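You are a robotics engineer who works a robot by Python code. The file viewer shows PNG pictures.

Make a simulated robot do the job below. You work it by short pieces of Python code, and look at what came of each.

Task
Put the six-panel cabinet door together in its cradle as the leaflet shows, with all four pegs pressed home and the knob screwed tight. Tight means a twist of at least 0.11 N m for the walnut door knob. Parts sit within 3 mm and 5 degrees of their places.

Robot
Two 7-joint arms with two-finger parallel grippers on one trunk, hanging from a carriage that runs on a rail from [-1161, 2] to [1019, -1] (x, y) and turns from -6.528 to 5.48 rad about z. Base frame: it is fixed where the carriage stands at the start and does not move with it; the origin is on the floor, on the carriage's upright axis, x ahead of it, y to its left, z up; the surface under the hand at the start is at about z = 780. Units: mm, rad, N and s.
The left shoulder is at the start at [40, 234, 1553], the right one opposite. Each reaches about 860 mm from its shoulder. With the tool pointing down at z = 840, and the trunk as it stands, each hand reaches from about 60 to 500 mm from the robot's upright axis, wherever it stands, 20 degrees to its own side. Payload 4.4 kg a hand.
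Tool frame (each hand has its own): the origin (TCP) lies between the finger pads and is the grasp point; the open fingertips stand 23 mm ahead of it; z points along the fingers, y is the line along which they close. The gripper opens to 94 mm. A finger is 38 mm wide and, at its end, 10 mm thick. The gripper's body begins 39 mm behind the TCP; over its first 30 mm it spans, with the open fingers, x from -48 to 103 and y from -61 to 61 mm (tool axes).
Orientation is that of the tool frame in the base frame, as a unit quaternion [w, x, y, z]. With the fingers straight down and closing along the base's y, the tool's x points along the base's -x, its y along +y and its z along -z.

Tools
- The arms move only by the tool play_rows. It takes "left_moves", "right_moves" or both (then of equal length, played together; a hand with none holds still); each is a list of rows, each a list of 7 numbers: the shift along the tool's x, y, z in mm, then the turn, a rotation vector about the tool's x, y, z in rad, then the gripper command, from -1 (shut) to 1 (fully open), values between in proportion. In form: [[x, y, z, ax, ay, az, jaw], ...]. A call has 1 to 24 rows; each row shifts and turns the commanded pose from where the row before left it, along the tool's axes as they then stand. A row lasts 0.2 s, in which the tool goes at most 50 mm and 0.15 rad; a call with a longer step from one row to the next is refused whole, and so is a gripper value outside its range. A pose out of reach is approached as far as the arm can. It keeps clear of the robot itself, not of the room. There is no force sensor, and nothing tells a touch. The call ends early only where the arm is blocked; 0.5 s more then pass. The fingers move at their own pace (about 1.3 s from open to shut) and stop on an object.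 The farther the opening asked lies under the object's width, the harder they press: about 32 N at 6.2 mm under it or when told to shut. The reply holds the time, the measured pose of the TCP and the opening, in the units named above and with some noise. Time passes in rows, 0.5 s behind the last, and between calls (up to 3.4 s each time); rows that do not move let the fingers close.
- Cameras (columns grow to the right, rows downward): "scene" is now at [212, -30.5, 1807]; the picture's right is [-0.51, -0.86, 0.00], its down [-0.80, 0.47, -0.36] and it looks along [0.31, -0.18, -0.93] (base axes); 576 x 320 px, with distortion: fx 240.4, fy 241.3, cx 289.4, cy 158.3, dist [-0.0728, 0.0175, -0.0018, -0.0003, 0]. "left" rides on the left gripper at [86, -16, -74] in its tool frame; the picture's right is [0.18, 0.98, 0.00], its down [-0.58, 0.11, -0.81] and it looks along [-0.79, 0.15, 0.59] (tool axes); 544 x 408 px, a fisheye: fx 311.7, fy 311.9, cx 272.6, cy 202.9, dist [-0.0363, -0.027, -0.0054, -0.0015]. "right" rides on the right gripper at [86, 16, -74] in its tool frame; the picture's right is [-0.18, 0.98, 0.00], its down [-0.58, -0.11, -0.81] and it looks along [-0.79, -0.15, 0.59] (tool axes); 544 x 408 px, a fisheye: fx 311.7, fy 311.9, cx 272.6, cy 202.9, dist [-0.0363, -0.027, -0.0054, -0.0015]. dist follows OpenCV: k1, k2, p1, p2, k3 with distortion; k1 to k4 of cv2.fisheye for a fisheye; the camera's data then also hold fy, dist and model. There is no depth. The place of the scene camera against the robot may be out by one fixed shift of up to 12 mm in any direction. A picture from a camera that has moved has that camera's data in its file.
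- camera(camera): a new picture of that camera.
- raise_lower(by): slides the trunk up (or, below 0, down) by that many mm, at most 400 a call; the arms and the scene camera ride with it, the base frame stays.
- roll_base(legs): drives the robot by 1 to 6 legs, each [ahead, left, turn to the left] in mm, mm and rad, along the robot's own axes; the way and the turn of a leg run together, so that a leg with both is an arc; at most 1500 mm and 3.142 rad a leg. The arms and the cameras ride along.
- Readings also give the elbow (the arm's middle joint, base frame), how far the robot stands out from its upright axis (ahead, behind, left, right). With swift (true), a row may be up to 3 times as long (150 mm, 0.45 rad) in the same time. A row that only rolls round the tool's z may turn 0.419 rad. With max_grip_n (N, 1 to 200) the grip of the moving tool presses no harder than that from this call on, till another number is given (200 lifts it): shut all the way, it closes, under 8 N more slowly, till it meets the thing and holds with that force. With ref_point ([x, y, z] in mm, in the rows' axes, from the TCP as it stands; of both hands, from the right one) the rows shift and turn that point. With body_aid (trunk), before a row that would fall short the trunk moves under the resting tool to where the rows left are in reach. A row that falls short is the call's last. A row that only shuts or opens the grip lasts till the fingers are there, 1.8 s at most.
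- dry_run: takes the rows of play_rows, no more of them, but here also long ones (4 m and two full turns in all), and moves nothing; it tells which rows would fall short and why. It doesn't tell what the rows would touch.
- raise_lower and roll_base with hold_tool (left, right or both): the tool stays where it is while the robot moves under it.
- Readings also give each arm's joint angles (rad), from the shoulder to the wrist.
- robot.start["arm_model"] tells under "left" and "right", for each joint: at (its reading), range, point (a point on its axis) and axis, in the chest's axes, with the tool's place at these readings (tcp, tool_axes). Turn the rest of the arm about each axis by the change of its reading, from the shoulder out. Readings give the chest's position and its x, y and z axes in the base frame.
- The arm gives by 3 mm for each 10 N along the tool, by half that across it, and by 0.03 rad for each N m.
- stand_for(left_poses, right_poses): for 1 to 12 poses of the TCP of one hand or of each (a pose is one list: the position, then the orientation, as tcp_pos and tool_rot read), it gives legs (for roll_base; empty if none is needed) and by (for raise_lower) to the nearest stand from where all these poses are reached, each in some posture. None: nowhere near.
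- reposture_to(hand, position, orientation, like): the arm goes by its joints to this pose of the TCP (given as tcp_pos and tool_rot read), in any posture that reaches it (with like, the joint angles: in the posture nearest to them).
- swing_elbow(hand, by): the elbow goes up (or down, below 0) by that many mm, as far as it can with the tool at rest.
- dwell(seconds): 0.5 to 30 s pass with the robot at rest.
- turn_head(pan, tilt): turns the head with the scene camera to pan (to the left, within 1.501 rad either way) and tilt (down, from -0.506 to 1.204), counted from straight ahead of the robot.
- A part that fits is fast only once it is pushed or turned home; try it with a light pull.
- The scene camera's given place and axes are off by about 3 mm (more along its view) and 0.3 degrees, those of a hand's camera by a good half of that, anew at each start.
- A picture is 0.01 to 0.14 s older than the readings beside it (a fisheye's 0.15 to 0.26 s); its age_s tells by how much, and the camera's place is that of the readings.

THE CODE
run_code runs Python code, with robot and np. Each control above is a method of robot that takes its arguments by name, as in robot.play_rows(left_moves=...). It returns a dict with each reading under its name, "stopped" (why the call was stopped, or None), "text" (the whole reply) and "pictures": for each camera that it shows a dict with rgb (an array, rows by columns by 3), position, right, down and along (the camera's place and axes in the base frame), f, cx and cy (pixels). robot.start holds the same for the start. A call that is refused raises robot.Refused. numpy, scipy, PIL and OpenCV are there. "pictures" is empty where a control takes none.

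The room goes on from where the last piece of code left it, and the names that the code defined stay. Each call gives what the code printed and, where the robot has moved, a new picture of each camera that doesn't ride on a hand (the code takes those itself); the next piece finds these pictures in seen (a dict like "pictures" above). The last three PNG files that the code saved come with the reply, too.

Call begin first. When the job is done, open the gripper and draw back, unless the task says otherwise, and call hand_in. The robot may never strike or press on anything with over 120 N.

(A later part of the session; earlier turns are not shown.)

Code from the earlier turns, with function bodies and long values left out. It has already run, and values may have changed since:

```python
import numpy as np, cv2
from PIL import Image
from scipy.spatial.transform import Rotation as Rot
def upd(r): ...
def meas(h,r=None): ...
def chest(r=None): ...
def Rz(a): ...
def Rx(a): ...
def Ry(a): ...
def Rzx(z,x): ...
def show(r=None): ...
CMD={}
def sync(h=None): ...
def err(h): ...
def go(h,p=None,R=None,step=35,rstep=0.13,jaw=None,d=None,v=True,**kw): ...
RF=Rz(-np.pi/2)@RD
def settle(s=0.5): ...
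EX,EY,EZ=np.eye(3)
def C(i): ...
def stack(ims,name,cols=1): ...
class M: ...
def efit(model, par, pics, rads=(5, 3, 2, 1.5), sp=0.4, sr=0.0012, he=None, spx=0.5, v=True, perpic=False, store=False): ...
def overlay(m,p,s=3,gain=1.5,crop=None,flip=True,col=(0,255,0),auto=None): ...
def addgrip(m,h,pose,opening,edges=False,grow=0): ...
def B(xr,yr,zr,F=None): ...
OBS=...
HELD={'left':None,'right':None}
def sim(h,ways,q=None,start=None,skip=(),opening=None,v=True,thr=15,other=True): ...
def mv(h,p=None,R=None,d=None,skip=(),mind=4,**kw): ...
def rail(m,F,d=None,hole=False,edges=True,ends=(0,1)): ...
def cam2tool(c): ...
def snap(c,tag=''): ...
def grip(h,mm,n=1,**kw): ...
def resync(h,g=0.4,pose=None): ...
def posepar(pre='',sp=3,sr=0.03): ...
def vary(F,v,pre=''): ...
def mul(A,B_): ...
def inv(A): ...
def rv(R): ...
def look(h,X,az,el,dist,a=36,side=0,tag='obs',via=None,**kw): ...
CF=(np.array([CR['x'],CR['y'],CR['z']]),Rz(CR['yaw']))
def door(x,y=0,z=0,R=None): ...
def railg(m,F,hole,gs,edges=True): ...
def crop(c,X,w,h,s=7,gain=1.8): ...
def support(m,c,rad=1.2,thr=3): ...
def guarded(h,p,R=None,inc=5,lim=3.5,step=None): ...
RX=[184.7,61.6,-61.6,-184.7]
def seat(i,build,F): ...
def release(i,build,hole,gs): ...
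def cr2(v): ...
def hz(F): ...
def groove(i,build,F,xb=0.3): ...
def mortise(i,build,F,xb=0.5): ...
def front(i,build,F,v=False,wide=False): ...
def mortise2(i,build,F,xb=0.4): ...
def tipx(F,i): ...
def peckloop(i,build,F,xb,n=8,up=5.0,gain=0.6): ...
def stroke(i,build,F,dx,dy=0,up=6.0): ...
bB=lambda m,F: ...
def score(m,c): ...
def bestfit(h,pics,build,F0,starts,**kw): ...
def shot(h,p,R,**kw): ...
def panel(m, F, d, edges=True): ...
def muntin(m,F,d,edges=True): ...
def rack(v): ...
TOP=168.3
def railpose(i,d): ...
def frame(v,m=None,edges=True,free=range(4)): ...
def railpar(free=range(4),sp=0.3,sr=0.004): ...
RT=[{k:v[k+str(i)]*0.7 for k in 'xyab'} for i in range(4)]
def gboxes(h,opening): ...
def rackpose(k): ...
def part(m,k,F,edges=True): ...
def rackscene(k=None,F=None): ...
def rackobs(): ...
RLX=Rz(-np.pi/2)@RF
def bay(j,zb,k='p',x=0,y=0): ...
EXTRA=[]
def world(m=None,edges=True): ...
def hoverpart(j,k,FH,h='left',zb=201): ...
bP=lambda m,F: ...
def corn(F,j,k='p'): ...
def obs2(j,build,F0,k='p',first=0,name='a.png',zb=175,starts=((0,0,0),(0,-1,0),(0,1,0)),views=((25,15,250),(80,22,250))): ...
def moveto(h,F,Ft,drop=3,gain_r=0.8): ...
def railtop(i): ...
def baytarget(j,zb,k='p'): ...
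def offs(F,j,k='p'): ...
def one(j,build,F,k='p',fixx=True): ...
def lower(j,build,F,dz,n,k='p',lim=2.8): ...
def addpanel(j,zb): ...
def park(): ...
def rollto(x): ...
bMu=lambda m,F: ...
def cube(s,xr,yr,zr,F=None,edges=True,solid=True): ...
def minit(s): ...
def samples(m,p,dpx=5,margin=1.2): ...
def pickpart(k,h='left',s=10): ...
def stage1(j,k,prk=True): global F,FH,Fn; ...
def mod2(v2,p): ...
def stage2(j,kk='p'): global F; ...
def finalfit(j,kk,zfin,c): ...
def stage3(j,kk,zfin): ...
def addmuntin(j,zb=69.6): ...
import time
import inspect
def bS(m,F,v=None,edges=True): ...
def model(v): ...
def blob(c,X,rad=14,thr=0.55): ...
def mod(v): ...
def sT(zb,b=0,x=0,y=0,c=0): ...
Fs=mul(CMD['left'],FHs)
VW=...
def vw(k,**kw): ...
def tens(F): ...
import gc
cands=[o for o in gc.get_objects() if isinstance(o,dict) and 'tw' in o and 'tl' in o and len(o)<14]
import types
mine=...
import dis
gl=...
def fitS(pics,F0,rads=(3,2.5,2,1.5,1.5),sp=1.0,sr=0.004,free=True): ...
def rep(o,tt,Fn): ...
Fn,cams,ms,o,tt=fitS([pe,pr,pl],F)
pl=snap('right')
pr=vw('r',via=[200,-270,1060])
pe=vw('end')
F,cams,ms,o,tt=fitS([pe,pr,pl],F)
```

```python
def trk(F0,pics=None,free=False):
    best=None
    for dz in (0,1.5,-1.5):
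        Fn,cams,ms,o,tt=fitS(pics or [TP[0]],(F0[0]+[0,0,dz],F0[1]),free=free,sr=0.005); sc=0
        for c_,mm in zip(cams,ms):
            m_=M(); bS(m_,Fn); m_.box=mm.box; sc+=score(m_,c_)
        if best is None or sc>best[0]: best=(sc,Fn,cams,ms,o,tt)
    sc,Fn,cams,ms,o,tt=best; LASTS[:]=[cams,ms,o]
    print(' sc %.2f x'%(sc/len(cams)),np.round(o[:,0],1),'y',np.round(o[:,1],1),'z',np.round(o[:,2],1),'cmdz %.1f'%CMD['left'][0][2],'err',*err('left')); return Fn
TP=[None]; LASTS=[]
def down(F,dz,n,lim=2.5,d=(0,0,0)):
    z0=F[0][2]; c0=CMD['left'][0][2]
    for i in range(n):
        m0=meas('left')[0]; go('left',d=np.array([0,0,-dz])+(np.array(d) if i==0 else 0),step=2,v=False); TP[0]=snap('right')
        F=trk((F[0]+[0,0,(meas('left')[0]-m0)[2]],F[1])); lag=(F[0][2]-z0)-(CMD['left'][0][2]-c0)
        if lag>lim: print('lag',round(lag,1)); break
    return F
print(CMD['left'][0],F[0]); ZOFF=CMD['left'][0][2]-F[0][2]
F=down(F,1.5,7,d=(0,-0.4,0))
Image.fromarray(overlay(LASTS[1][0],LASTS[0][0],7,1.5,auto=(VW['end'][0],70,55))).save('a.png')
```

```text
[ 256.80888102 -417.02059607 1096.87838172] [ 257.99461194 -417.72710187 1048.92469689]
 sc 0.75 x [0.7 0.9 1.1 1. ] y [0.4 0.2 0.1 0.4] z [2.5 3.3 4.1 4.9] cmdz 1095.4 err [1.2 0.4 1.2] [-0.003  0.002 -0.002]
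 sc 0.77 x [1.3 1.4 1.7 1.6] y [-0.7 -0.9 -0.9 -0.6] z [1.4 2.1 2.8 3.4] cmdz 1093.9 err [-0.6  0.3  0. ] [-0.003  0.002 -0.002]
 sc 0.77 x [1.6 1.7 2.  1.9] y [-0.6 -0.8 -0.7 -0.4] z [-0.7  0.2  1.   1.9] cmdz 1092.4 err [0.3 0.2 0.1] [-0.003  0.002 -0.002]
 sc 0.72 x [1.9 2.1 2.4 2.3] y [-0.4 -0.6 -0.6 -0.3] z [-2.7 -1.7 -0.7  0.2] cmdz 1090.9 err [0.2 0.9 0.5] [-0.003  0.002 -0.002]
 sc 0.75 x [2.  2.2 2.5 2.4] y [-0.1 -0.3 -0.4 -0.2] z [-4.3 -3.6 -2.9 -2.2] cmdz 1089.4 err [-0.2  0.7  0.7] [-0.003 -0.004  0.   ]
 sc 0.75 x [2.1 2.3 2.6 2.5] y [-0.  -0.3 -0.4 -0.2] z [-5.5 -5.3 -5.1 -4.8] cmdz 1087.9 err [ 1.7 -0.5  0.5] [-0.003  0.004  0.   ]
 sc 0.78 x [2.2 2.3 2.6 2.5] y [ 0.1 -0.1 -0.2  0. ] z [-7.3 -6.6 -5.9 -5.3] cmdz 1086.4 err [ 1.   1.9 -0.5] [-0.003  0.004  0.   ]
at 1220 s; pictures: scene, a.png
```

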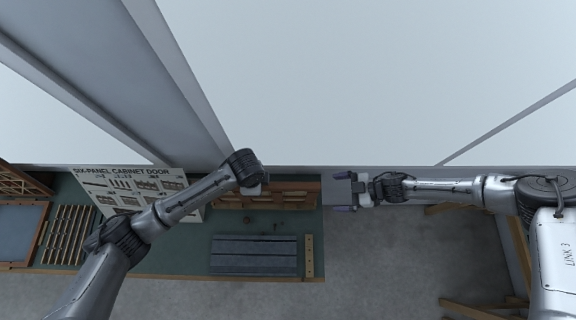

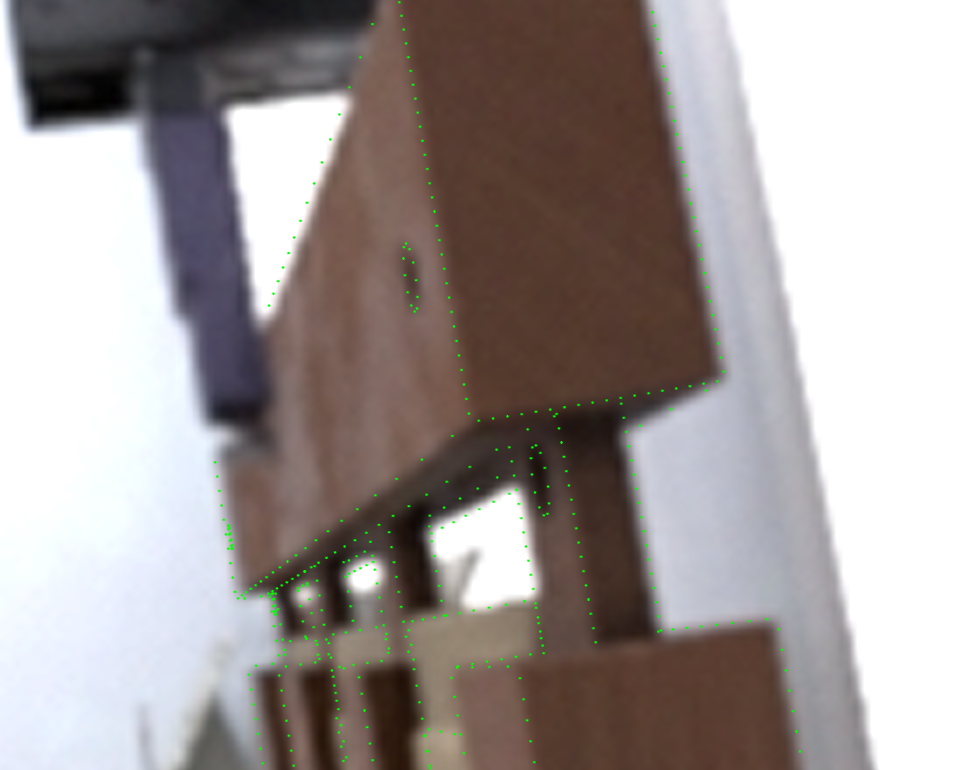

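```python
F=(F[0]+[-2.3,0,0],F[1]); pe=TP[0]; TP[0]=vw('r')
F=trk(F,[pe,TP[0]])
F=down(F,1.5,6)
Image.fromarray(overlay(LASTS[1][0],LASTS[0][0],5,1.5,auto=(VW['r'][0],120,60))).save('a.png')
```

```text
sc 0.68 x [0.1 0.2 0.5 0.4] y [0.2 0.  0.1 0.5] z [-8.  -7.3 -6.7 -6. ] cmdz 1086.4 err [ 1.   2.  -0.6] [-0.003  0.002  0.   ]
 sc 0.66 x [0.1 0.2 0.5 0.4] y [ 0.1 -0.1 -0.1  0.1] z [-8.4 -7.7 -7.  -6.3] cmdz 1084.9 err [ 0.1  0.8 -0.6] [-0.003  0.004  0.   ]
 sc 0.67 x [0.  0.2 0.5 0.4] y [-0.1 -0.4 -0.4 -0.2] z [-10.9 -10.2  -9.5  -8.8] cmdz 1083.4 err [-0.6  0.2 -0.4] [-0.003  0.002  0.   ]
 sc 0.69 x [0.  0.2 0.5 0.4] y [-0.1 -0.3 -0.4 -0.2] z [-11.2 -10.6 -10.1  -9.5] cmdz 1081.9 err [-0.7  0.1  0.9] [-0.003  0.002 -0.002]
 sc 0.71 x [0.  0.2 0.5 0.4] y [-0.  -0.2 -0.2  0.1] z [-10.8 -10.7 -10.6 -10.5] cmdz 1080.4 err [0.6 0.  1.6] [-0.003 -0.006 -0.002]
 sc 0.75 x [-0.3 -0.2  0.1  0. ] y [-0.2 -0.4 -0.3 -0. ] z [-14.8 -14.5 -14.2 -13.8] cmdz 1078.9 err [ 0.6 -0.7  0.7] [-0.003  0.004  0.   ]
 sc 0.76 x [-0.2 -0.   0.3  0.2] y [-0.1 -0.1  0.   0.5] z [-15.6 -15.  -14.4 -13.8] cmdz 1077.4 err [0.7 0.4 0. ] [-0.005  0.004  0.   ]
at 1225 s; pictures: scene, a.png
```

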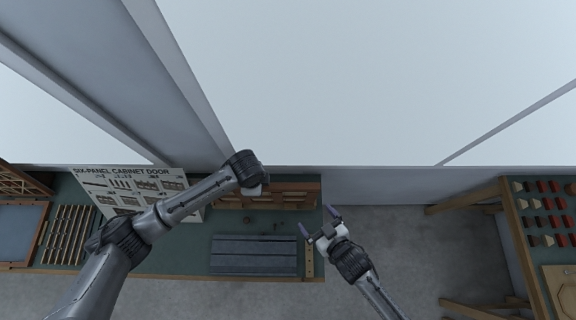

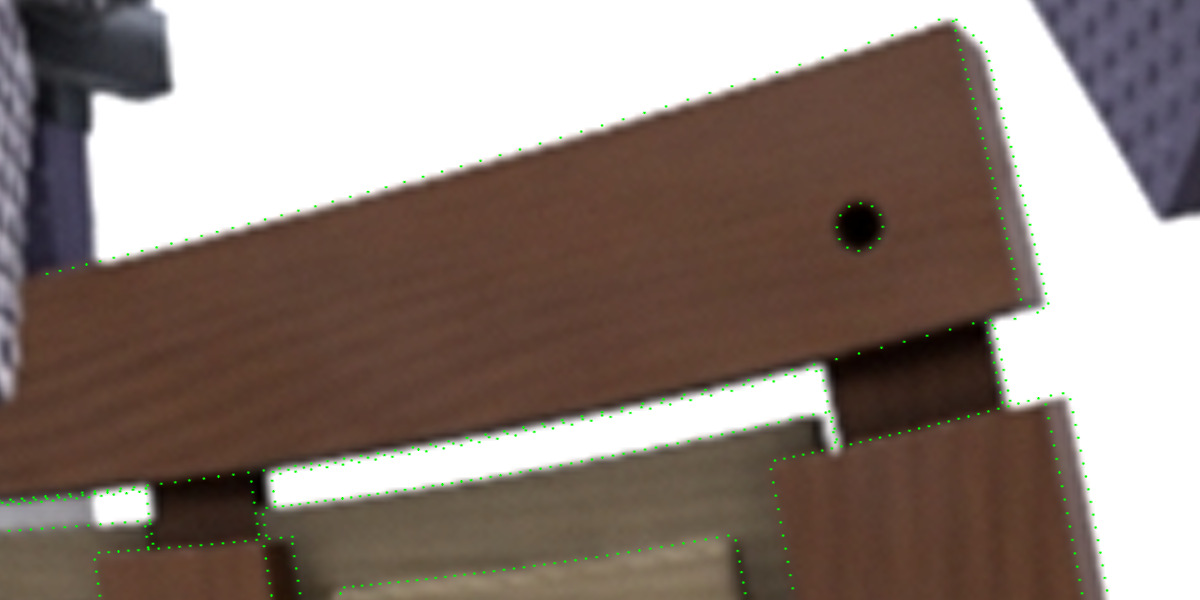

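```python
F=down(F,1.5,9,lim=2.2)
Image.fromarray(overlay(LASTS[1][0],LASTS[0][0],5,1.5,auto=(VW['r'][0],120,60))).save('a.png')
```

```text
sc 0.79 x [-0.2 -0.   0.3  0.2] y [-0.  -0.   0.2  0.7] z [-17.2 -16.7 -16.1 -15.6] cmdz 1075.9 err [ 0.8 -0.3 -0.1] [-0.005  0.004  0.   ]
 sc 0.83 x [-0.1  0.   0.3  0.2] y [-0.1 -0.2 -0.2  0.2] z [-18.6 -18.3 -17.9 -17.6] cmdz 1074.4 err [ 1.2  1.2 -0.1] [-0.005  0.004  0.   ]
 sc 0.75 x [-0.1  0.1  0.4  0.3] y [-0.1 -0.3 -0.3  0. ] z [-18.9 -18.7 -18.5 -18.3] cmdz 1072.9 err [-0.1  1.   0.5] [-0.005  0.004  0.   ]
 sc 0.78 x [0.1 0.3 0.6 0.5] y [-0.2 -0.6 -0.8 -0.7] z [-21.3 -20.9 -20.5 -20.2] cmdz 1071.4 err [0.8 0.7 0.8] [-0.005  0.004  0.   ]
 sc 0.89 x [0.1 0.2 0.5 0.4] y [ 0.1 -0.4 -0.7 -0.7] z [-22.4 -22.  -21.7 -21.4] cmdz 1069.9 err [ 1.2 -0.4  0.7] [-0.005  0.004  0.   ]
 sc 0.87 x [-0.   0.1  0.4  0.3] y [-0.  -0.5 -0.8 -0.8] z [-23.3 -22.9 -22.5 -22.2] cmdz 1068.4 err [ 0.7 -0.3  0. ] [-0.005  0.004  0.   ]
 sc 0.85 x [0.1 0.2 0.5 0.4] y [ 0.  -0.5 -0.9 -1. ] z [-25.6 -25.3 -24.9 -24.5] cmdz 1066.9 err [0.1 0.  0.9] [-0.001  0.002 -0.002]
 sc 0.83 x [0.1 0.3 0.6 0.5] y [-0.  -0.6 -0.9 -1. ] z [-25.8 -25.6 -25.5 -25.3] cmdz 1065.4 err [ 0.1 -0.2  2.4] [-0.001  0.002 -0.002]
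 sc 0.83 x [0.1 0.2 0.5 0.4] y [-0.1 -0.6 -0.9 -0.9] z [-25.9 -25.7 -25.6 -25.4] cmdz 1063.9 err [ 0.1 -0.4  3.9] [-0.001  0.002 -0.002]
lag 2.5
at 1230 s; pictures: scene, a.png
```

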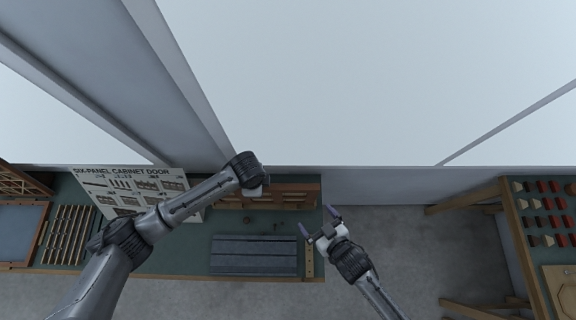

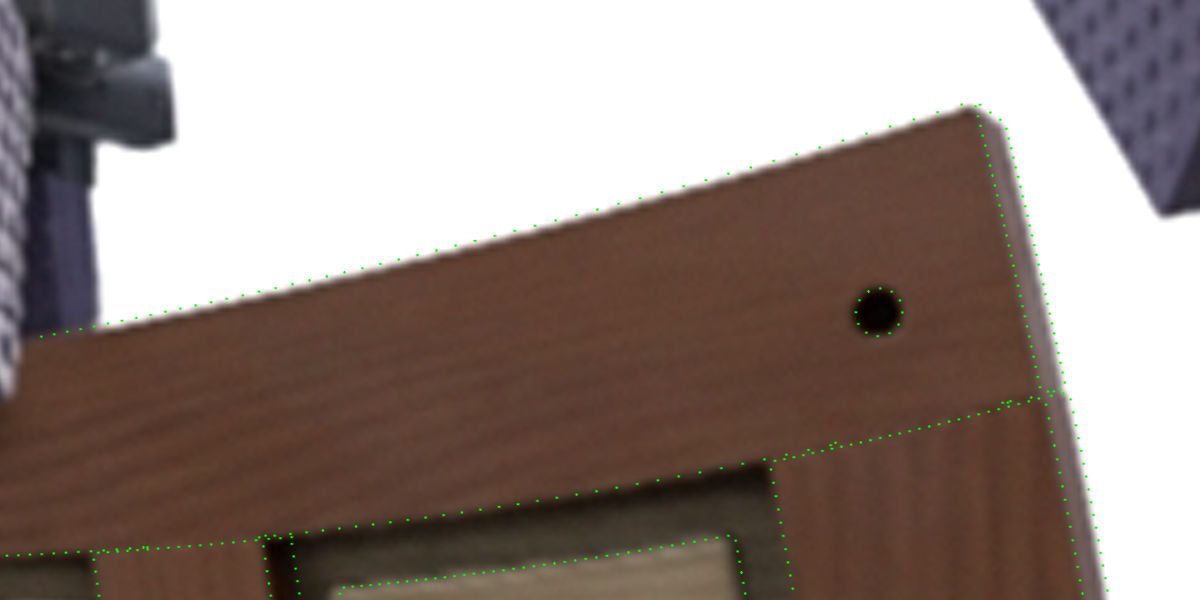

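```python
F=down(F,1.5,2,lim=5)
go('left',d=[0,0,6],step=3,v=False); settle(); print(err('left'))
grip('left',36); settle(); HELD['left']=None
guarded('left',CMD['left'][0]+[0,0,30],inc=10); go('left',d=[0,0,30],v=False)
FT=sT(168.3); EXTRA.append(lambda m,e:bS(m,FT,None,e)); OBS['tstile']=B((-204,204),(-11,11),(0,40),FT); OBS['stud']=B((-3,3),(11,22),(17,23),FT)
mv('left',[330,-290,1140],v=False)
HO={'UR':door(-184.7,11,184.3)[0],'UL':door(184.7,11,184.3)[0],'LR':door(-184.7,11,-16)[0],'LL':door(184.7,11,-16)[0]}
a_=look('right',HO['UR'],0,0,190,mind=10)
b_=look('right',door(0,11,100)[0],0,10,330,mind=10)
stack([crop(a_,HO['UR'],50,50,8,1.5),overlay(world(),C(b_),2,1.3)],'a.png',2)
```

```text
sc 0.83 x [0.1 0.2 0.5 0.4] y [-0.1 -0.6 -0.9 -1. ] z [-25.9 -25.7 -25.6 -25.4] cmdz 1062.4 err [-0.4 -1.   5. ] [ 0.001  0.002 -0.002]
 sc 0.82 x [0.1 0.2 0.5 0.4] y [-0.1 -0.7 -1.  -1. ] z [-25.9 -25.7 -25.6 -25.5] cmdz 1060.9 err [-0.4 -1.1  6.5] [ 0.001  0.002 -0.002]
(array([ 0.3, -0.5,  0.1]), array([-0.003,  0.002, -0.004]))
left opening 36.1 err [ 0.3 -0.6  0.2] [-0.003  0.002 -0.004]
left at [ 256.8 -417.4 1096.9] err [-0.3 -0.1 -1. ] [-0.003  0.002 -0.004]
at 1242 s; pictures: scene
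```

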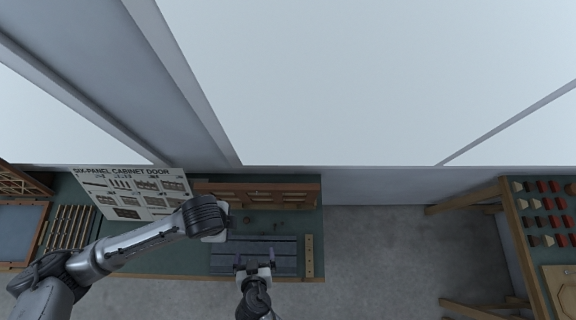

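```python
import os; print(os.getcwd(), os.path.getmtime('a.png'), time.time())
stack([crop(a_,HO['UR'],50,50,8,1.5),overlay(world(),C(b_),2,1.3)],'e.png',2)
```

```text
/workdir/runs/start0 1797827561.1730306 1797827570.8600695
at 1242 s; pictures: none, as the robot has not moved
```

View /workdir/runs/start0/e.png

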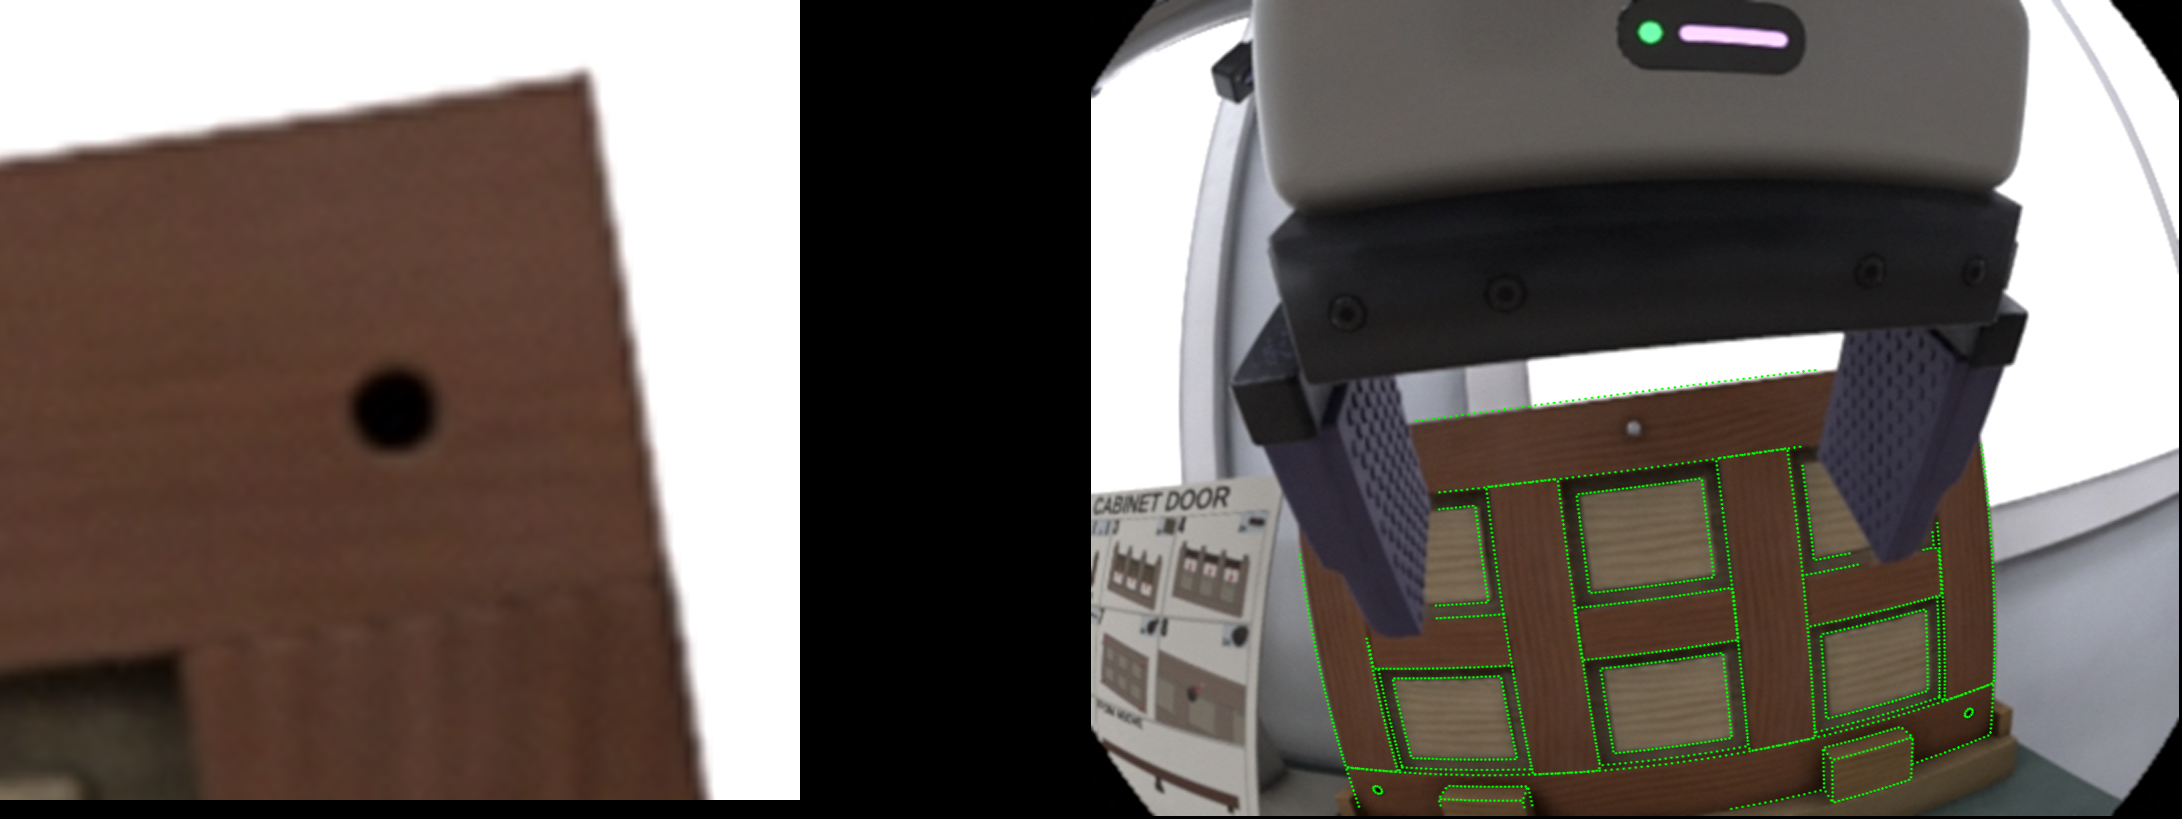

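```python
print({k:(np.round(OBS[k][2]),np.round(OBS[k][3])) for k in ('knob','peg1','peg2','peg3','pegblock','rack')})
XP=np.array([222,-318,795.])
q1=look('right',XP,0,25,210,mind=12); q2=look('right',XP,50,30,210,mind=12); q3=look('right',XP+[60,0,0],10,25,210,mind=12); q4=look('right',XP,10,60,200,mind=12)
stack([crop(q,X_,125,60,3.8,1.7) for q,X_ in ((q1,XP),(q2,XP),(q3,XP+[60,0,0]),(q4,XP))],'a.png',2)
```

```text
{'knob': (array([ 312., -357.,  780.]), array([ 344., -325.,  816.])), 'peg1': (array([ 174., -339.,  780.]), array([ 190., -323.,  816.])), 'peg2': (array([ 252., -305.,  780.]), array([ 272., -285.,  816.])), 'peg3': (array([  98., -128.,  780.]), array([ 118., -108.,  816.])), 'pegblock': (array([  62., -292.,  780.]), array([  98., -122.,  803.])), 'rack': (array([ 125., -285.,  780.]), array([ 470., -128.,  797.]))}
at 1251 s; pictures: scene, a.png
```

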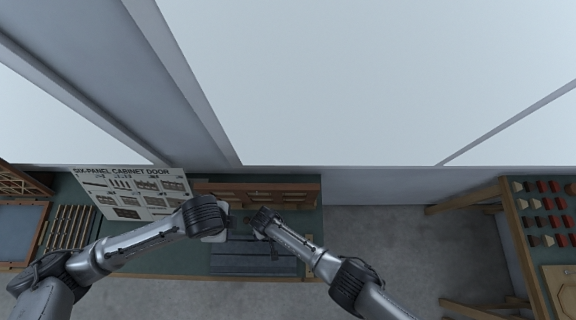

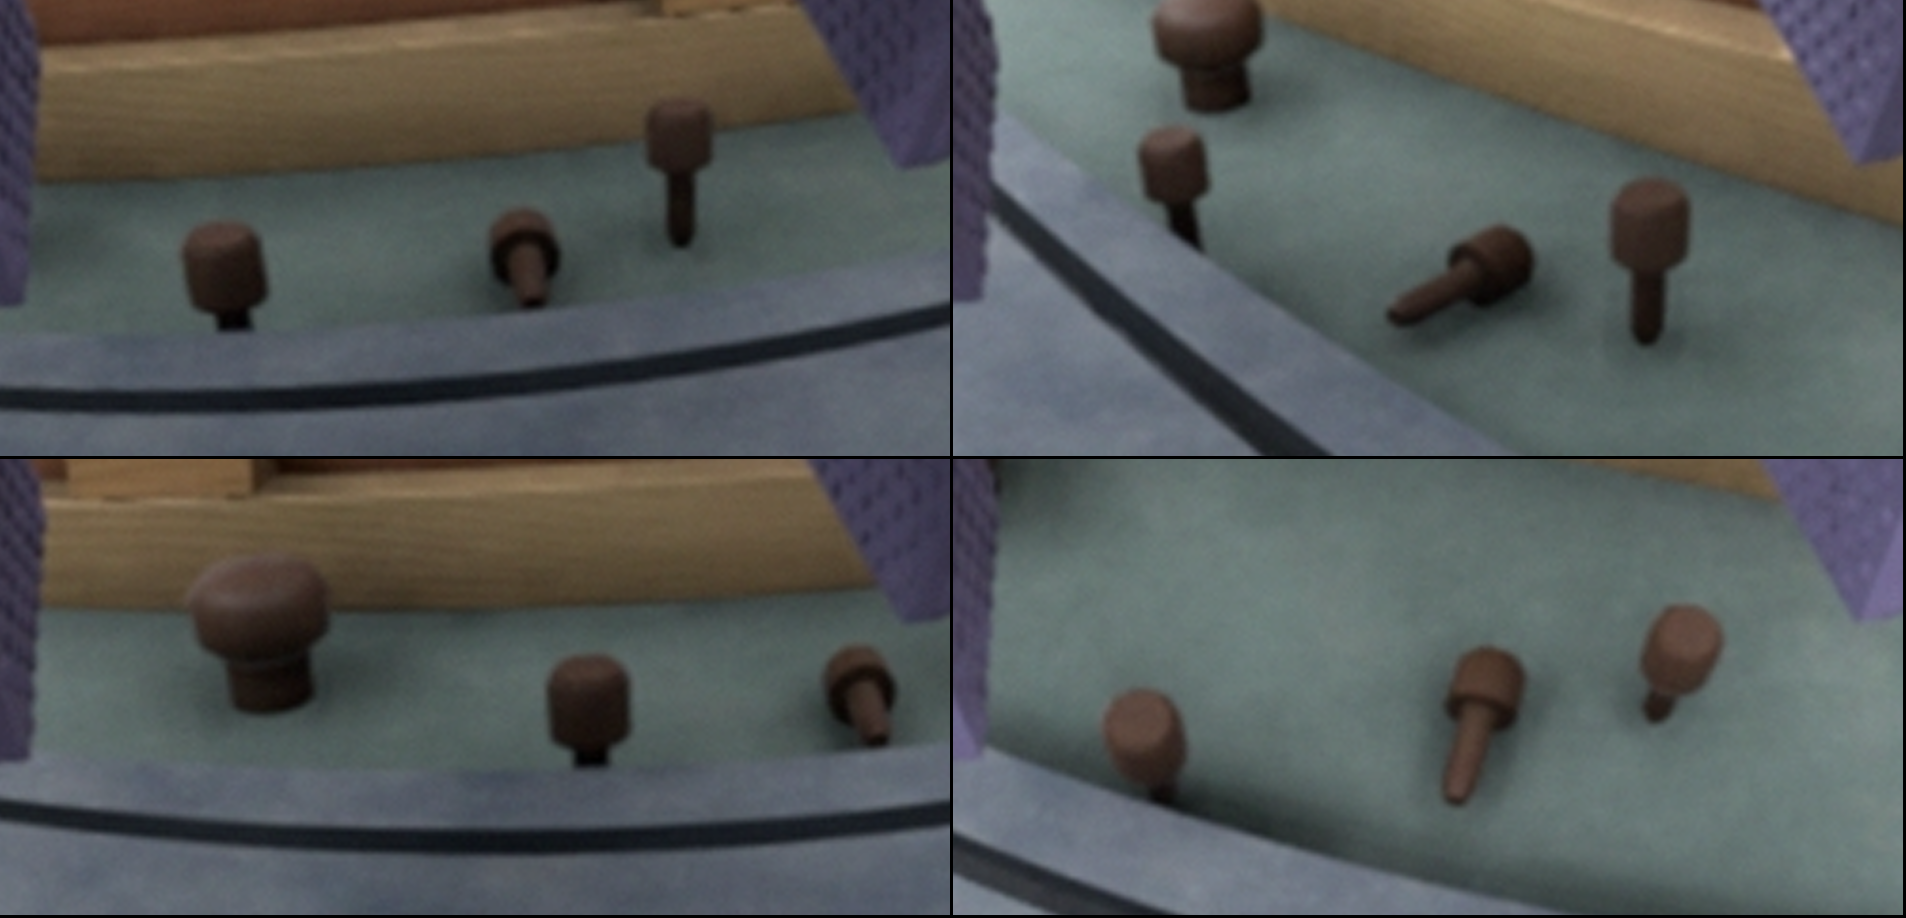

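```python
def revolve(m,F,prof,cam,na=4,solid=None):
    # convex turned piece along local z; prof = [(s,r)] with s rising; outline as seen from cam
    cl=F[1].T@(np.array(cam)-F[0]); rho=np.hypot(cl[0],cl[1]); ph=np.arctan2(cl[1],cl[0]); sc=cl[2]
    al=[np.pi if sc<prof[0][0] else 0.]
    for (s0,r0),(s1,r1) in zip(prof[:-1],prof[1:]): al.append(np.arccos(np.clip((r0+(r1-r0)/(s1-s0)*(sc-s0))/rho,-1,1)))
    al.append(np.pi if sc>prof[-1][0] else 0.)
    P=lambda s,r,a:[r*np.cos(ph+a),r*np.sin(ph+a),s]
    for sg in (-1,1):
        for k,((s0,r0),(s1,r1)) in enumerate(zip(prof[:-1],prof[1:])):
            a=al[k+1]; ok=0<a<np.pi
            m.line(P(s0,r0,sg*a),P(s1,r1,sg*a) if ok else P(s0+1e-4,r0,sg*a),F)
        for k,(s,r) in enumerate(prof):
            if k==0 and solid=='open0': continue
            aa=np.linspace(al[k],al[k+1]+1e-5,na+1)
            for a0,a1 in zip(aa[:-1],aa[1:]): m.line(P(s,r,sg*a0),P(s,r,sg*a1),F)
    if isinstance(solid,tuple):
        s0,s1,r=solid; Fr=(F[0],F[1]@Rz(ph))
        for a in (0.45,1.1): m.cube((-r*np.cos(a)*.95,r*np.cos(a)*.95),(-r*np.sin(a)*.95,r*np.sin(a)*.95),(s0,s1),Fr,False)
PG=dict(rh=6.5,Lh=13.,ch=1.5,rs=2.9,Ls=20.,lt=4.,rt=1.7)
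def pegm(m,F,cam,d=None):
    d=d or PG   # origin: underside of head, z toward the tip
    revolve(m,F,[(-d['Lh'],d['rh']-d['ch']),(-d['Lh']+d['ch'],d['rh']),(0,d['rh'])],cam,solid=(-d['Lh']+d['ch'],-0.2,d['rh']))
    revolve(m,F,[(0.3,d['rs']),(d['Ls']-d['lt'],d['rs']),(d['Ls'],d['rt'])],cam,solid='open0'); return m
KN=dict(rn=10.,Ln=14.,rk=15.,H=31.,r0=12.,s1=17.,s2=24.,r3=12.5,s3=28.5,r4=7.)
def knobm(m,F,cam,d=None):
    d=d or KN   # origin: foot of neck, z toward the cap
    revolve(m,F,[(0,d['rn']),(d['Ln']-0.5,d['rn'])],cam)
    revolve(m,F,[(d['Ln'],d['r0']),(d['s1'],d['rk']),(d['s2'],d['rk']),(d['s3'],d['r3']),(d['H'],d['r4'])],cam,solid=(d['Ln']+0.5,d['s2'],d['rk']-1.5)); return m
DOWN=Rx(np.pi)
def small(v,p,base=True):
    cam=C(p)['position'] if 'raw' not in p else p['position']; m=world() if base else M(); m.cube((125,464),(-285,-130),(780,795),None,False)
    d={k:v.get('p'+k,PG[k]) for k in PG}; e={k:v.get('k'+k,KN[k]) for k in KN}
    for n in 'AB': pegm(m,(np.array([v[n+'x'],v[n+'y'],v['z0']+d['Ls']]),DOWN),cam,d)
    pegm(m,(np.array([v['Cx'],v['Cy'],v['z0']+d['rh']]),Rz(v['Ca'])@Rx(-np.pi/2+v['Cb'])),cam,d)
    knobm(m,(np.array([v['Kx'],v['Ky'],v['z0']]),np.eye(3)),cam,e); return m
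par=dict(Ax=(182,3),Ay=(-331,3),Bx=(262,3),By=(-296,3),Cx=(218,3),Cy=(-328,3),Ca=(0,0.2),Cb=(0,0.03),Kx=(328,3),Ky=(-341,3),z0=(780,0.3))
v0={k:x[0] for k,x in par.items()}
qs=[q1,q2,q3,q4]; Xs=[XP,XP,XP+[60,0,0],XP]
stack([overlay(small(v0,q,False),C(q),3.8,1.7,auto=(X_,125,60)) for q,X_ in zip(qs,Xs)],'a.png',2)
```

```text
at 1251 s; pictures: a.png
```

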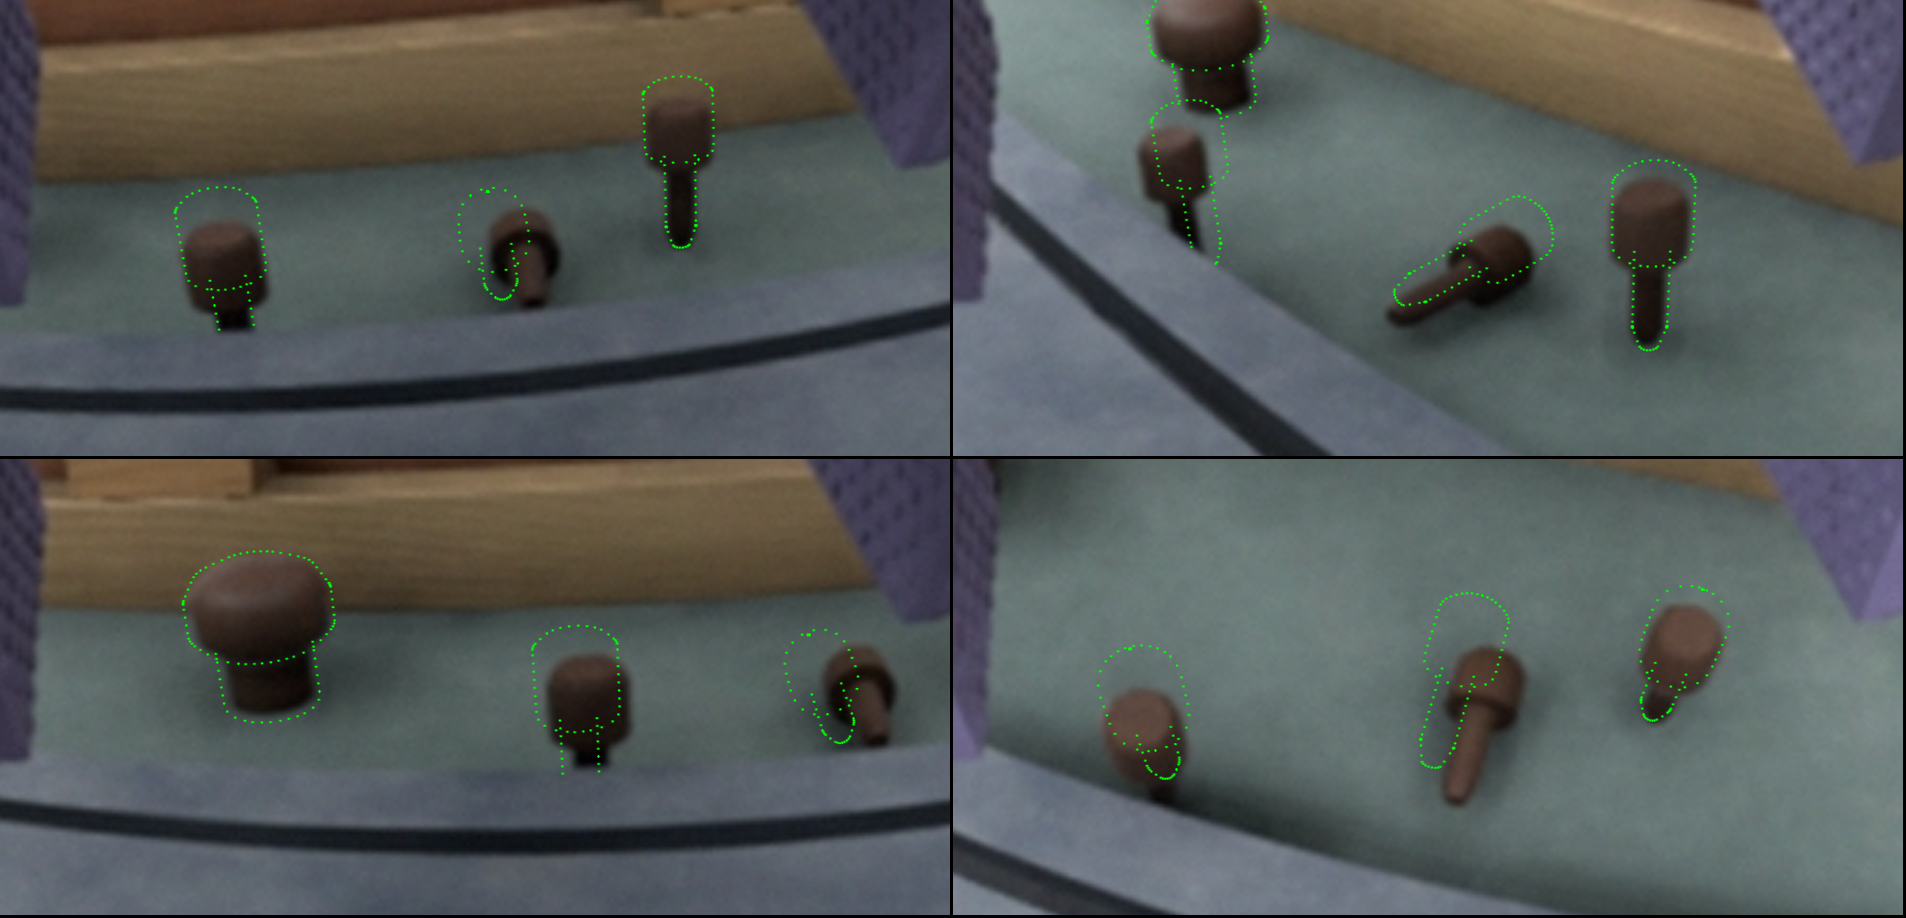

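```python
PG.update(rh=6.1,Lh=10.,ch=1.2,rs=2.6,Ls=18.5,lt=3.5,rt=1.6); KN.update(rn=9,rk=14.3,H=30,s2=23,s3=27.5,r0=11.5,r3=12)
par=dict(Ax=(182,3),Ay=(-331,3),Bx=(260.5,3),By=(-293,3),Cx=(212.5,3),Cy=(-322,3),Ca=(0,0.2),Cb=(0,0.03),Kx=(328,3),Ky=(-341,3),z0=(780,0.3))
v,cams,ms=efit(small,par,qs,rads=(5,4,3,2),sp=1.0,sr=0.002,perpic=True,v=False)
par={k:(v[k],par[k][1]) for k in par}; par.update({'p'+k:(PG[k],0.7) for k in PG}); par.update({'k'+k:(KN[k],1.0) for k in KN})
v,cams,ms=efit(small,par,qs,rads=(3,2.5,2,1.5,1.5),sp=1.0,sr=0.002,perpic=True)
stack([overlay(m,q,3.8,1.7,auto=(X_,125,60)) for m,q,X_ in zip(ms,cams,Xs)],'a.png',2)
```

```text
Ax=181.94(0.11)  Ay=-330.22(0.18)  Bx=260.36(0.17)  By=-290.98(0.17)  Cx=212.70(0.13)  Cy=-319.60(0.19)  Ca=-0.0078(0.0050)  Cb=0.0038(0.0063)  Kx=327.99(0.22)  Ky=-340.88(0.23)  z0=781.40(0.14)  prh=6.25(0.04)  pLh=10.72(0.15)  pch=0.99(0.16)  prs=2.91(0.05)  pLs=17.86(0.13)  plt=3.46(0.27)  prt=1.41(0.11)  krn=8.99(0.15)  kLn=13.54(0.39)  krk=13.95(0.14)  kH=29.76(0.41)  kr0=12.35(0.52)  ks1=16.11(0.43)  ks2=23.49(0.48)  kr3=11.94(0.51)  ks3=27.01(0.48)  kr4=7.03(0.92)
   pic (456, 363, 0.25) dp [-0.06 -0.88  0.67] [-1.   2.5 -0.4]
   pic (457, 510, 0.26) dp [-0.54 -0.01  0.27] [ 0.1 -2.3  1.4]
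   pic (458, 449, 0.23) dp [ 0.21  0.12 -0.04] [-1.4 -1.   0.3]
   pic (459, 327, 0.21) dp [-0.07 -0.06  0.31] [-2.1 -1.4  1. ]
at 1251 s; pictures: a.png
```

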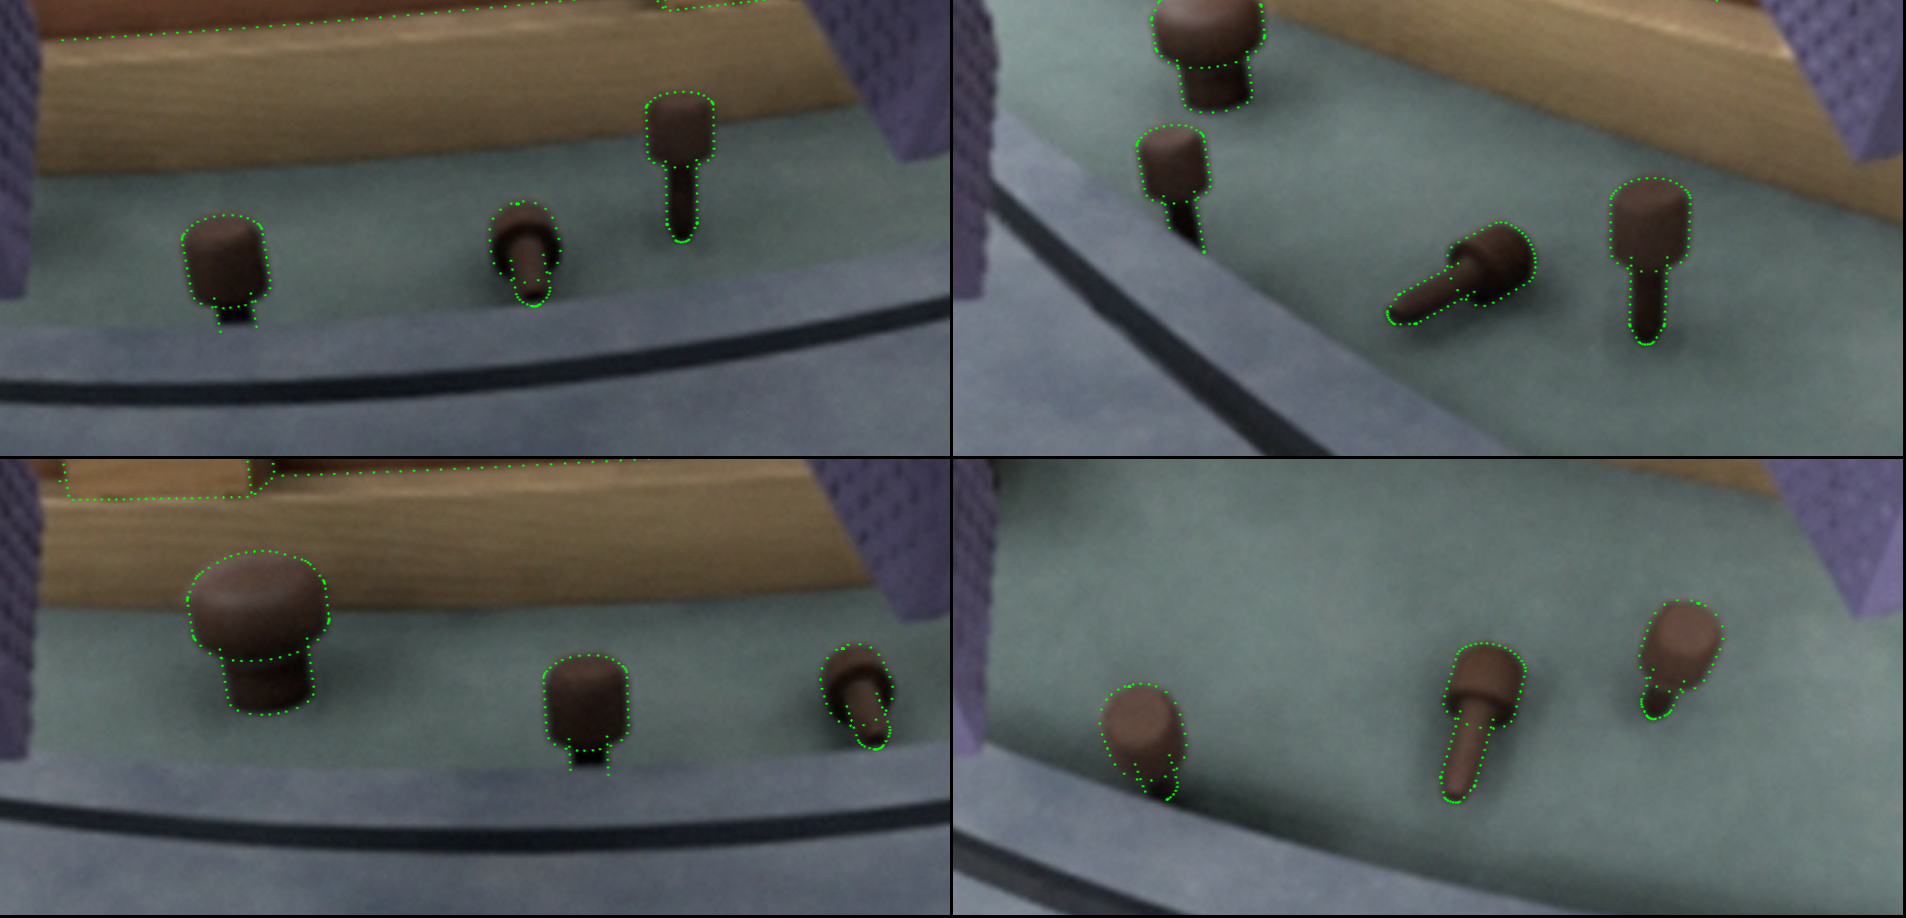

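```python
SV=dict(v); PG.update({k:float(v['p'+k]) for k in PG}); KN.update({k:float(v['k'+k]) for k in KN}); Z0=781.0
PEG={'A':(np.array([v['Ax'],v['Ay'],Z0+PG['Ls']]),DOWN),'B':(np.array([v['Bx'],v['By'],Z0+PG['Ls']]),DOWN),'C':(np.array([v['Cx'],v['Cy'],Z0+PG['rh']]),Rz(v['Ca'])@Rx(-np.pi/2)),'D':(np.array([108,-118,Z0+PG['Ls']]),DOWN)}
KF=(np.array([v['Kx'],v['Ky'],Z0]),np.eye(3))
for k in ('peg1','peg2','peg3'): OBS.pop(k)
for k,Fp in PEG.items(): OBS['peg'+k]=B((-6.5,6.5),(-6.5,6.5),(-11,18),Fp)
OBS['knob']=B((-14,14),(-14,14),(0,30),KF)
mv('right',d=[0,30,120],v=False); mv('right',[chest()[0][0]-220,-250,1100],RF,v=False); resync('right',0.5)
rollto(0)
def inh(th,x=0,z=18):  # peg frame in tool
    R=Ry(np.radians(th)); return (np.array([x,0,z])+R[:,2]*PG['Lh']/2,R)
RUP=Rzx(-EY,EZ); print(np.round(RUP,1))
def holeF(k,out): return (HO[k]+CF[1]@np.array([0,out,0.]),CF[1]@RUP)
FHp=inh(20)
tpk=mul((PEG['A'][0],RLX),inv(FHp)); tin=mul(holeF('LR',30),inv(FHp)); print(np.round(tpk[0],1),np.round(tpk[1][:,2],2),np.round(tin[0],1),np.round(tin[1][:,2],2))
def q4l(T): 
    q=Rot.from_matrix(T[1]).as_quat(); return [*map(float,T[0]),float(q[3]),*map(float,q[:3])]
print(robot.stand_for(left_poses=[q4l(tpk),q4l(tin)])['text'])
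sim('left',[(tpk[0]+[0,20,120],tpk[1]),tpk,(tpk[0]+[0,30,120],tpk[1]),(tin[0]+[0,40,110],tin[1]),tin],skip=('pegA',))
show()
```

```text
Traceback (most recent call last):
  File "code133", line 7, in <module>
    mv('right',d=[0,30,120],v=False); mv('right',[chest()[0][0]-220,-250,1100],RF,v=False); resync('right',0.5)
    ~~^^^^^^^^^^^^^^^^^^^^^^^^^^^^^^
RuntimeError: too near: {'other': -3.8}
at 1251 s; pictures: none, as the robot has not moved
```

```python
show()
mv('right',d=[-110,20,70],v=False); mv('right',[chest()[0][0]-220,-250,1100],RF,v=False); resync('right',0.5)
rollto(0)
def inh(th,x=0,z=18):  # peg frame in tool
    R=Ry(np.radians(th)); return (np.array([x,0,z])+R[:,2]*PG['Lh']/2,R)
RUP=Rzx(-EY,EZ); print(np.round(RUP,1))
def holeF(k,out): return (HO[k]+CF[1]@np.array([0,out,0.]),CF[1]@RUP)
FHp=inh(20)
tpk=mul((PEG['A'][0],RLX),inv(FHp)); tin=mul(holeF('LR',30),inv(FHp)); print(np.round(tpk[0],1),np.round(tpk[1][:,2],2),np.round(tin[0],1),np.round(tin[1][:,2],2))
def q4l(T): 
    q=Rot.from_matrix(T[1]).as_quat(); return [*map(float,T[0]),float(q[3]),*map(float,q[:3])]
print(robot.stand_for(left_poses=[q4l(tpk),q4l(tin)])['text'])
sim('left',[(tpk[0]+[0,20,120],tpk[1]),tpk,(tpk[0]+[0,30,120],tpk[1]),(tin[0]+[0,40,110],tin[1]),tin],skip=('pegA',))
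show()
```

```text
left [330.2, -289.1, 1139.5] [0.004, 1.0, -0.001, -0.002] open 36.1 q [0.347, 0.775, -1.059, 2.26, 0.667, -1.676, -0.377] elb [627.6, -149.6, 1289.8]
right [222.7, -296.7, 881.0] [-0.045, 0.53, 0.847, 0.027] open 93.7 q [0.241, -0.15, -1.014, 0.892, 0.192, -1.244, 0.49] elb [-1.2, -147.5, 1201.2]
base [153.8, -2.0, -1.566] chest [149.3, -1.1, 1553.6] out [368.0, 94.0, 555.0, 300.0] t 1250.8 stopped None
base [-1.8, -0.7, -1.567] stopped None
[[ 0. -1. -0.]
 [ 0.  0. -1.]
 [ 1.  0. -0.]]
[ 188.1 -330.2  821.1] [-0.34 -0.   -0.94] [  73.2 -354.5  840.6] [-0.   -0.94 -0.34]
legs: []
by: -200.0
  -> [ 188. -310.  941.] q [ 0.21  0.69 -1.08  1.6   0.84 -0.88 -0.85] e 0.0 {}
  -> [ 188. -330.  821.] q [ 0.27  0.42 -1.12  0.97  1.08 -0.64 -1.27] e 0.0 {'hand-table': 13.0, 'hand-pegC': 8.1}
  -> [ 188. -300.  941.] q [ 0.2   0.7  -1.09  1.62  0.82 -0.86 -0.82] e 0.0 {}
  -> [  73. -314.  951.] q [ 0.3   0.34 -1.71  1.36 -0.99 -1.36 -1.04] e 0.0 {}
  -> [  73. -354.  841.] q [ 0.28 -0.03 -1.76  0.44 -1.1  -1.09 -0.53] e 0.0001 {'hand-pegblock': 8.6}
left [179.9, -290.4, 1139.8] [0.004, 1.0, -0.001, -0.002] open 36.1 q [0.349, 0.775, -1.059, 2.26, 0.668, -1.677, -0.377] elb [478.2, -152.4, 1287.5]
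right [-219.8, -249.2, 1100.3] [-0.001, 0.707, 0.707, 0.0] open 93.7 q [-0.18, 0.635, -0.553, 2.257, 0.419, -1.721, 0.794] elb [-442.4, -14.0, 1240.8]
base [-1.8, -0.7, -1.567] chest [0.5, -0.8, 1554.0] out [339.0, 94.0, 555.0, 524.0] t 1255.6 stopped None
at 1256 s; pictures: scene
```

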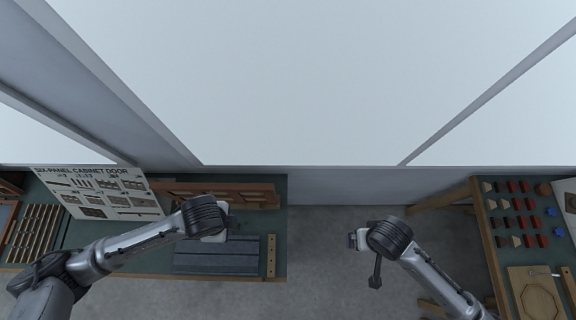

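```python
upd(robot.raise_lower(by=-120)); sync(); show()
def pegscene(k,Fp,cam):
    m=world(); m.cube((125,464),(-285,-130),(780,795),None,False)
    for n,G in PEG.items(): pegm(m,Fp if n==k else G,cam)
    if KF is not None: knobm(m,KF,cam)
    return m
def prepick(h,k,Rp,FHp,op=28,back=30):
    T=mul((PEG[k][0],Rp),inv(FHp))
    if np.linalg.norm(CMD[h][0]-T[0])>45: mv(h,T[0]+[0,0,100],T[1],v=False); resync(h,0.5); grip(h,op)
    mv(h,T[0]+[0,0,back],T[1],v=False,skip=('peg'+k,)); settle(); p=snap(h); cam=C(p)['position']; Fp=PEG[k]
    v,cams,ms=efit(lambda v:pegscene(k,(Fp[0]+[v['x'],v['y'],0],Fp[1]),cam),dict(x=(0,.7),y=(0,.7)),[p],rads=(5,3,2,1.5,1.5),sp=1.0,sr=0.002)
    PEG[k]=(Fp[0]+[v['x'],v['y'],0],Fp[1]); m=pegm(M(),PEG[k],cam); Tt=cam2tool(cams[0]); print('support',support(m,cams[0]),'true tool - cmd',np.round(Tt[0]-CMD[h][0],2),np.round(rv(Tt[1]@T[1].T),4))
    Image.fromarray(overlay(ms[0],cams[0],2.6,1.5,(0,0,544,290))).save('pick.png')
    return mul((PEG[k][0],Rp),inv(FHp)),Tt
T,Tt=prepick('left','A',RLX,FHp)
```

```text
left [181.4, -290.4, 1021.5] [0.004, 1.0, -0.001, -0.002] open 36.1 q [0.351, 0.777, -1.059, 2.262, 0.67, -1.677, -0.375] elb [476.3, -150.3, 1168.6]
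right [-219.7, -251.1, 981.0] [-0.001, 0.707, 0.707, 0.0] open 93.7 q [-0.18, 0.635, -0.55, 2.26, 0.419, -1.723, 0.792] elb [-442.4, -14.2, 1120.7]
base [-2.1, -4.2, -1.568] chest [0.4, 0.4, 1433.6] out [339.0, 94.0, 556.0, 524.0] t 1257.6 stopped None
left opening 28.0 err [-0.7 -0.6  0.1] [-0.    -0.001 -0.   ]
Traceback (most recent call last):
  File "code135", line 15, in <module>
    T,Tt=prepick('left','A',RLX,FHp)
         ~~~~~~~^^^^^^^^^^^^^^^^^^^^
  File "code135", line 10, in prepick
    mv(h,T[0]+[0,0,back],T[1],v=False,skip=('peg'+k,)); settle(); p=snap(h); cam=C(p)['position']; Fp=PEG[k]
    ~~^^^^^^^^^^^^^^^^^^^^^^^^^^^^^^^^^^^^^^^^^^^^^^^^
RuntimeError: too near: {'arm-stud': 6.5}
at 1260 s; pictures: scene
```

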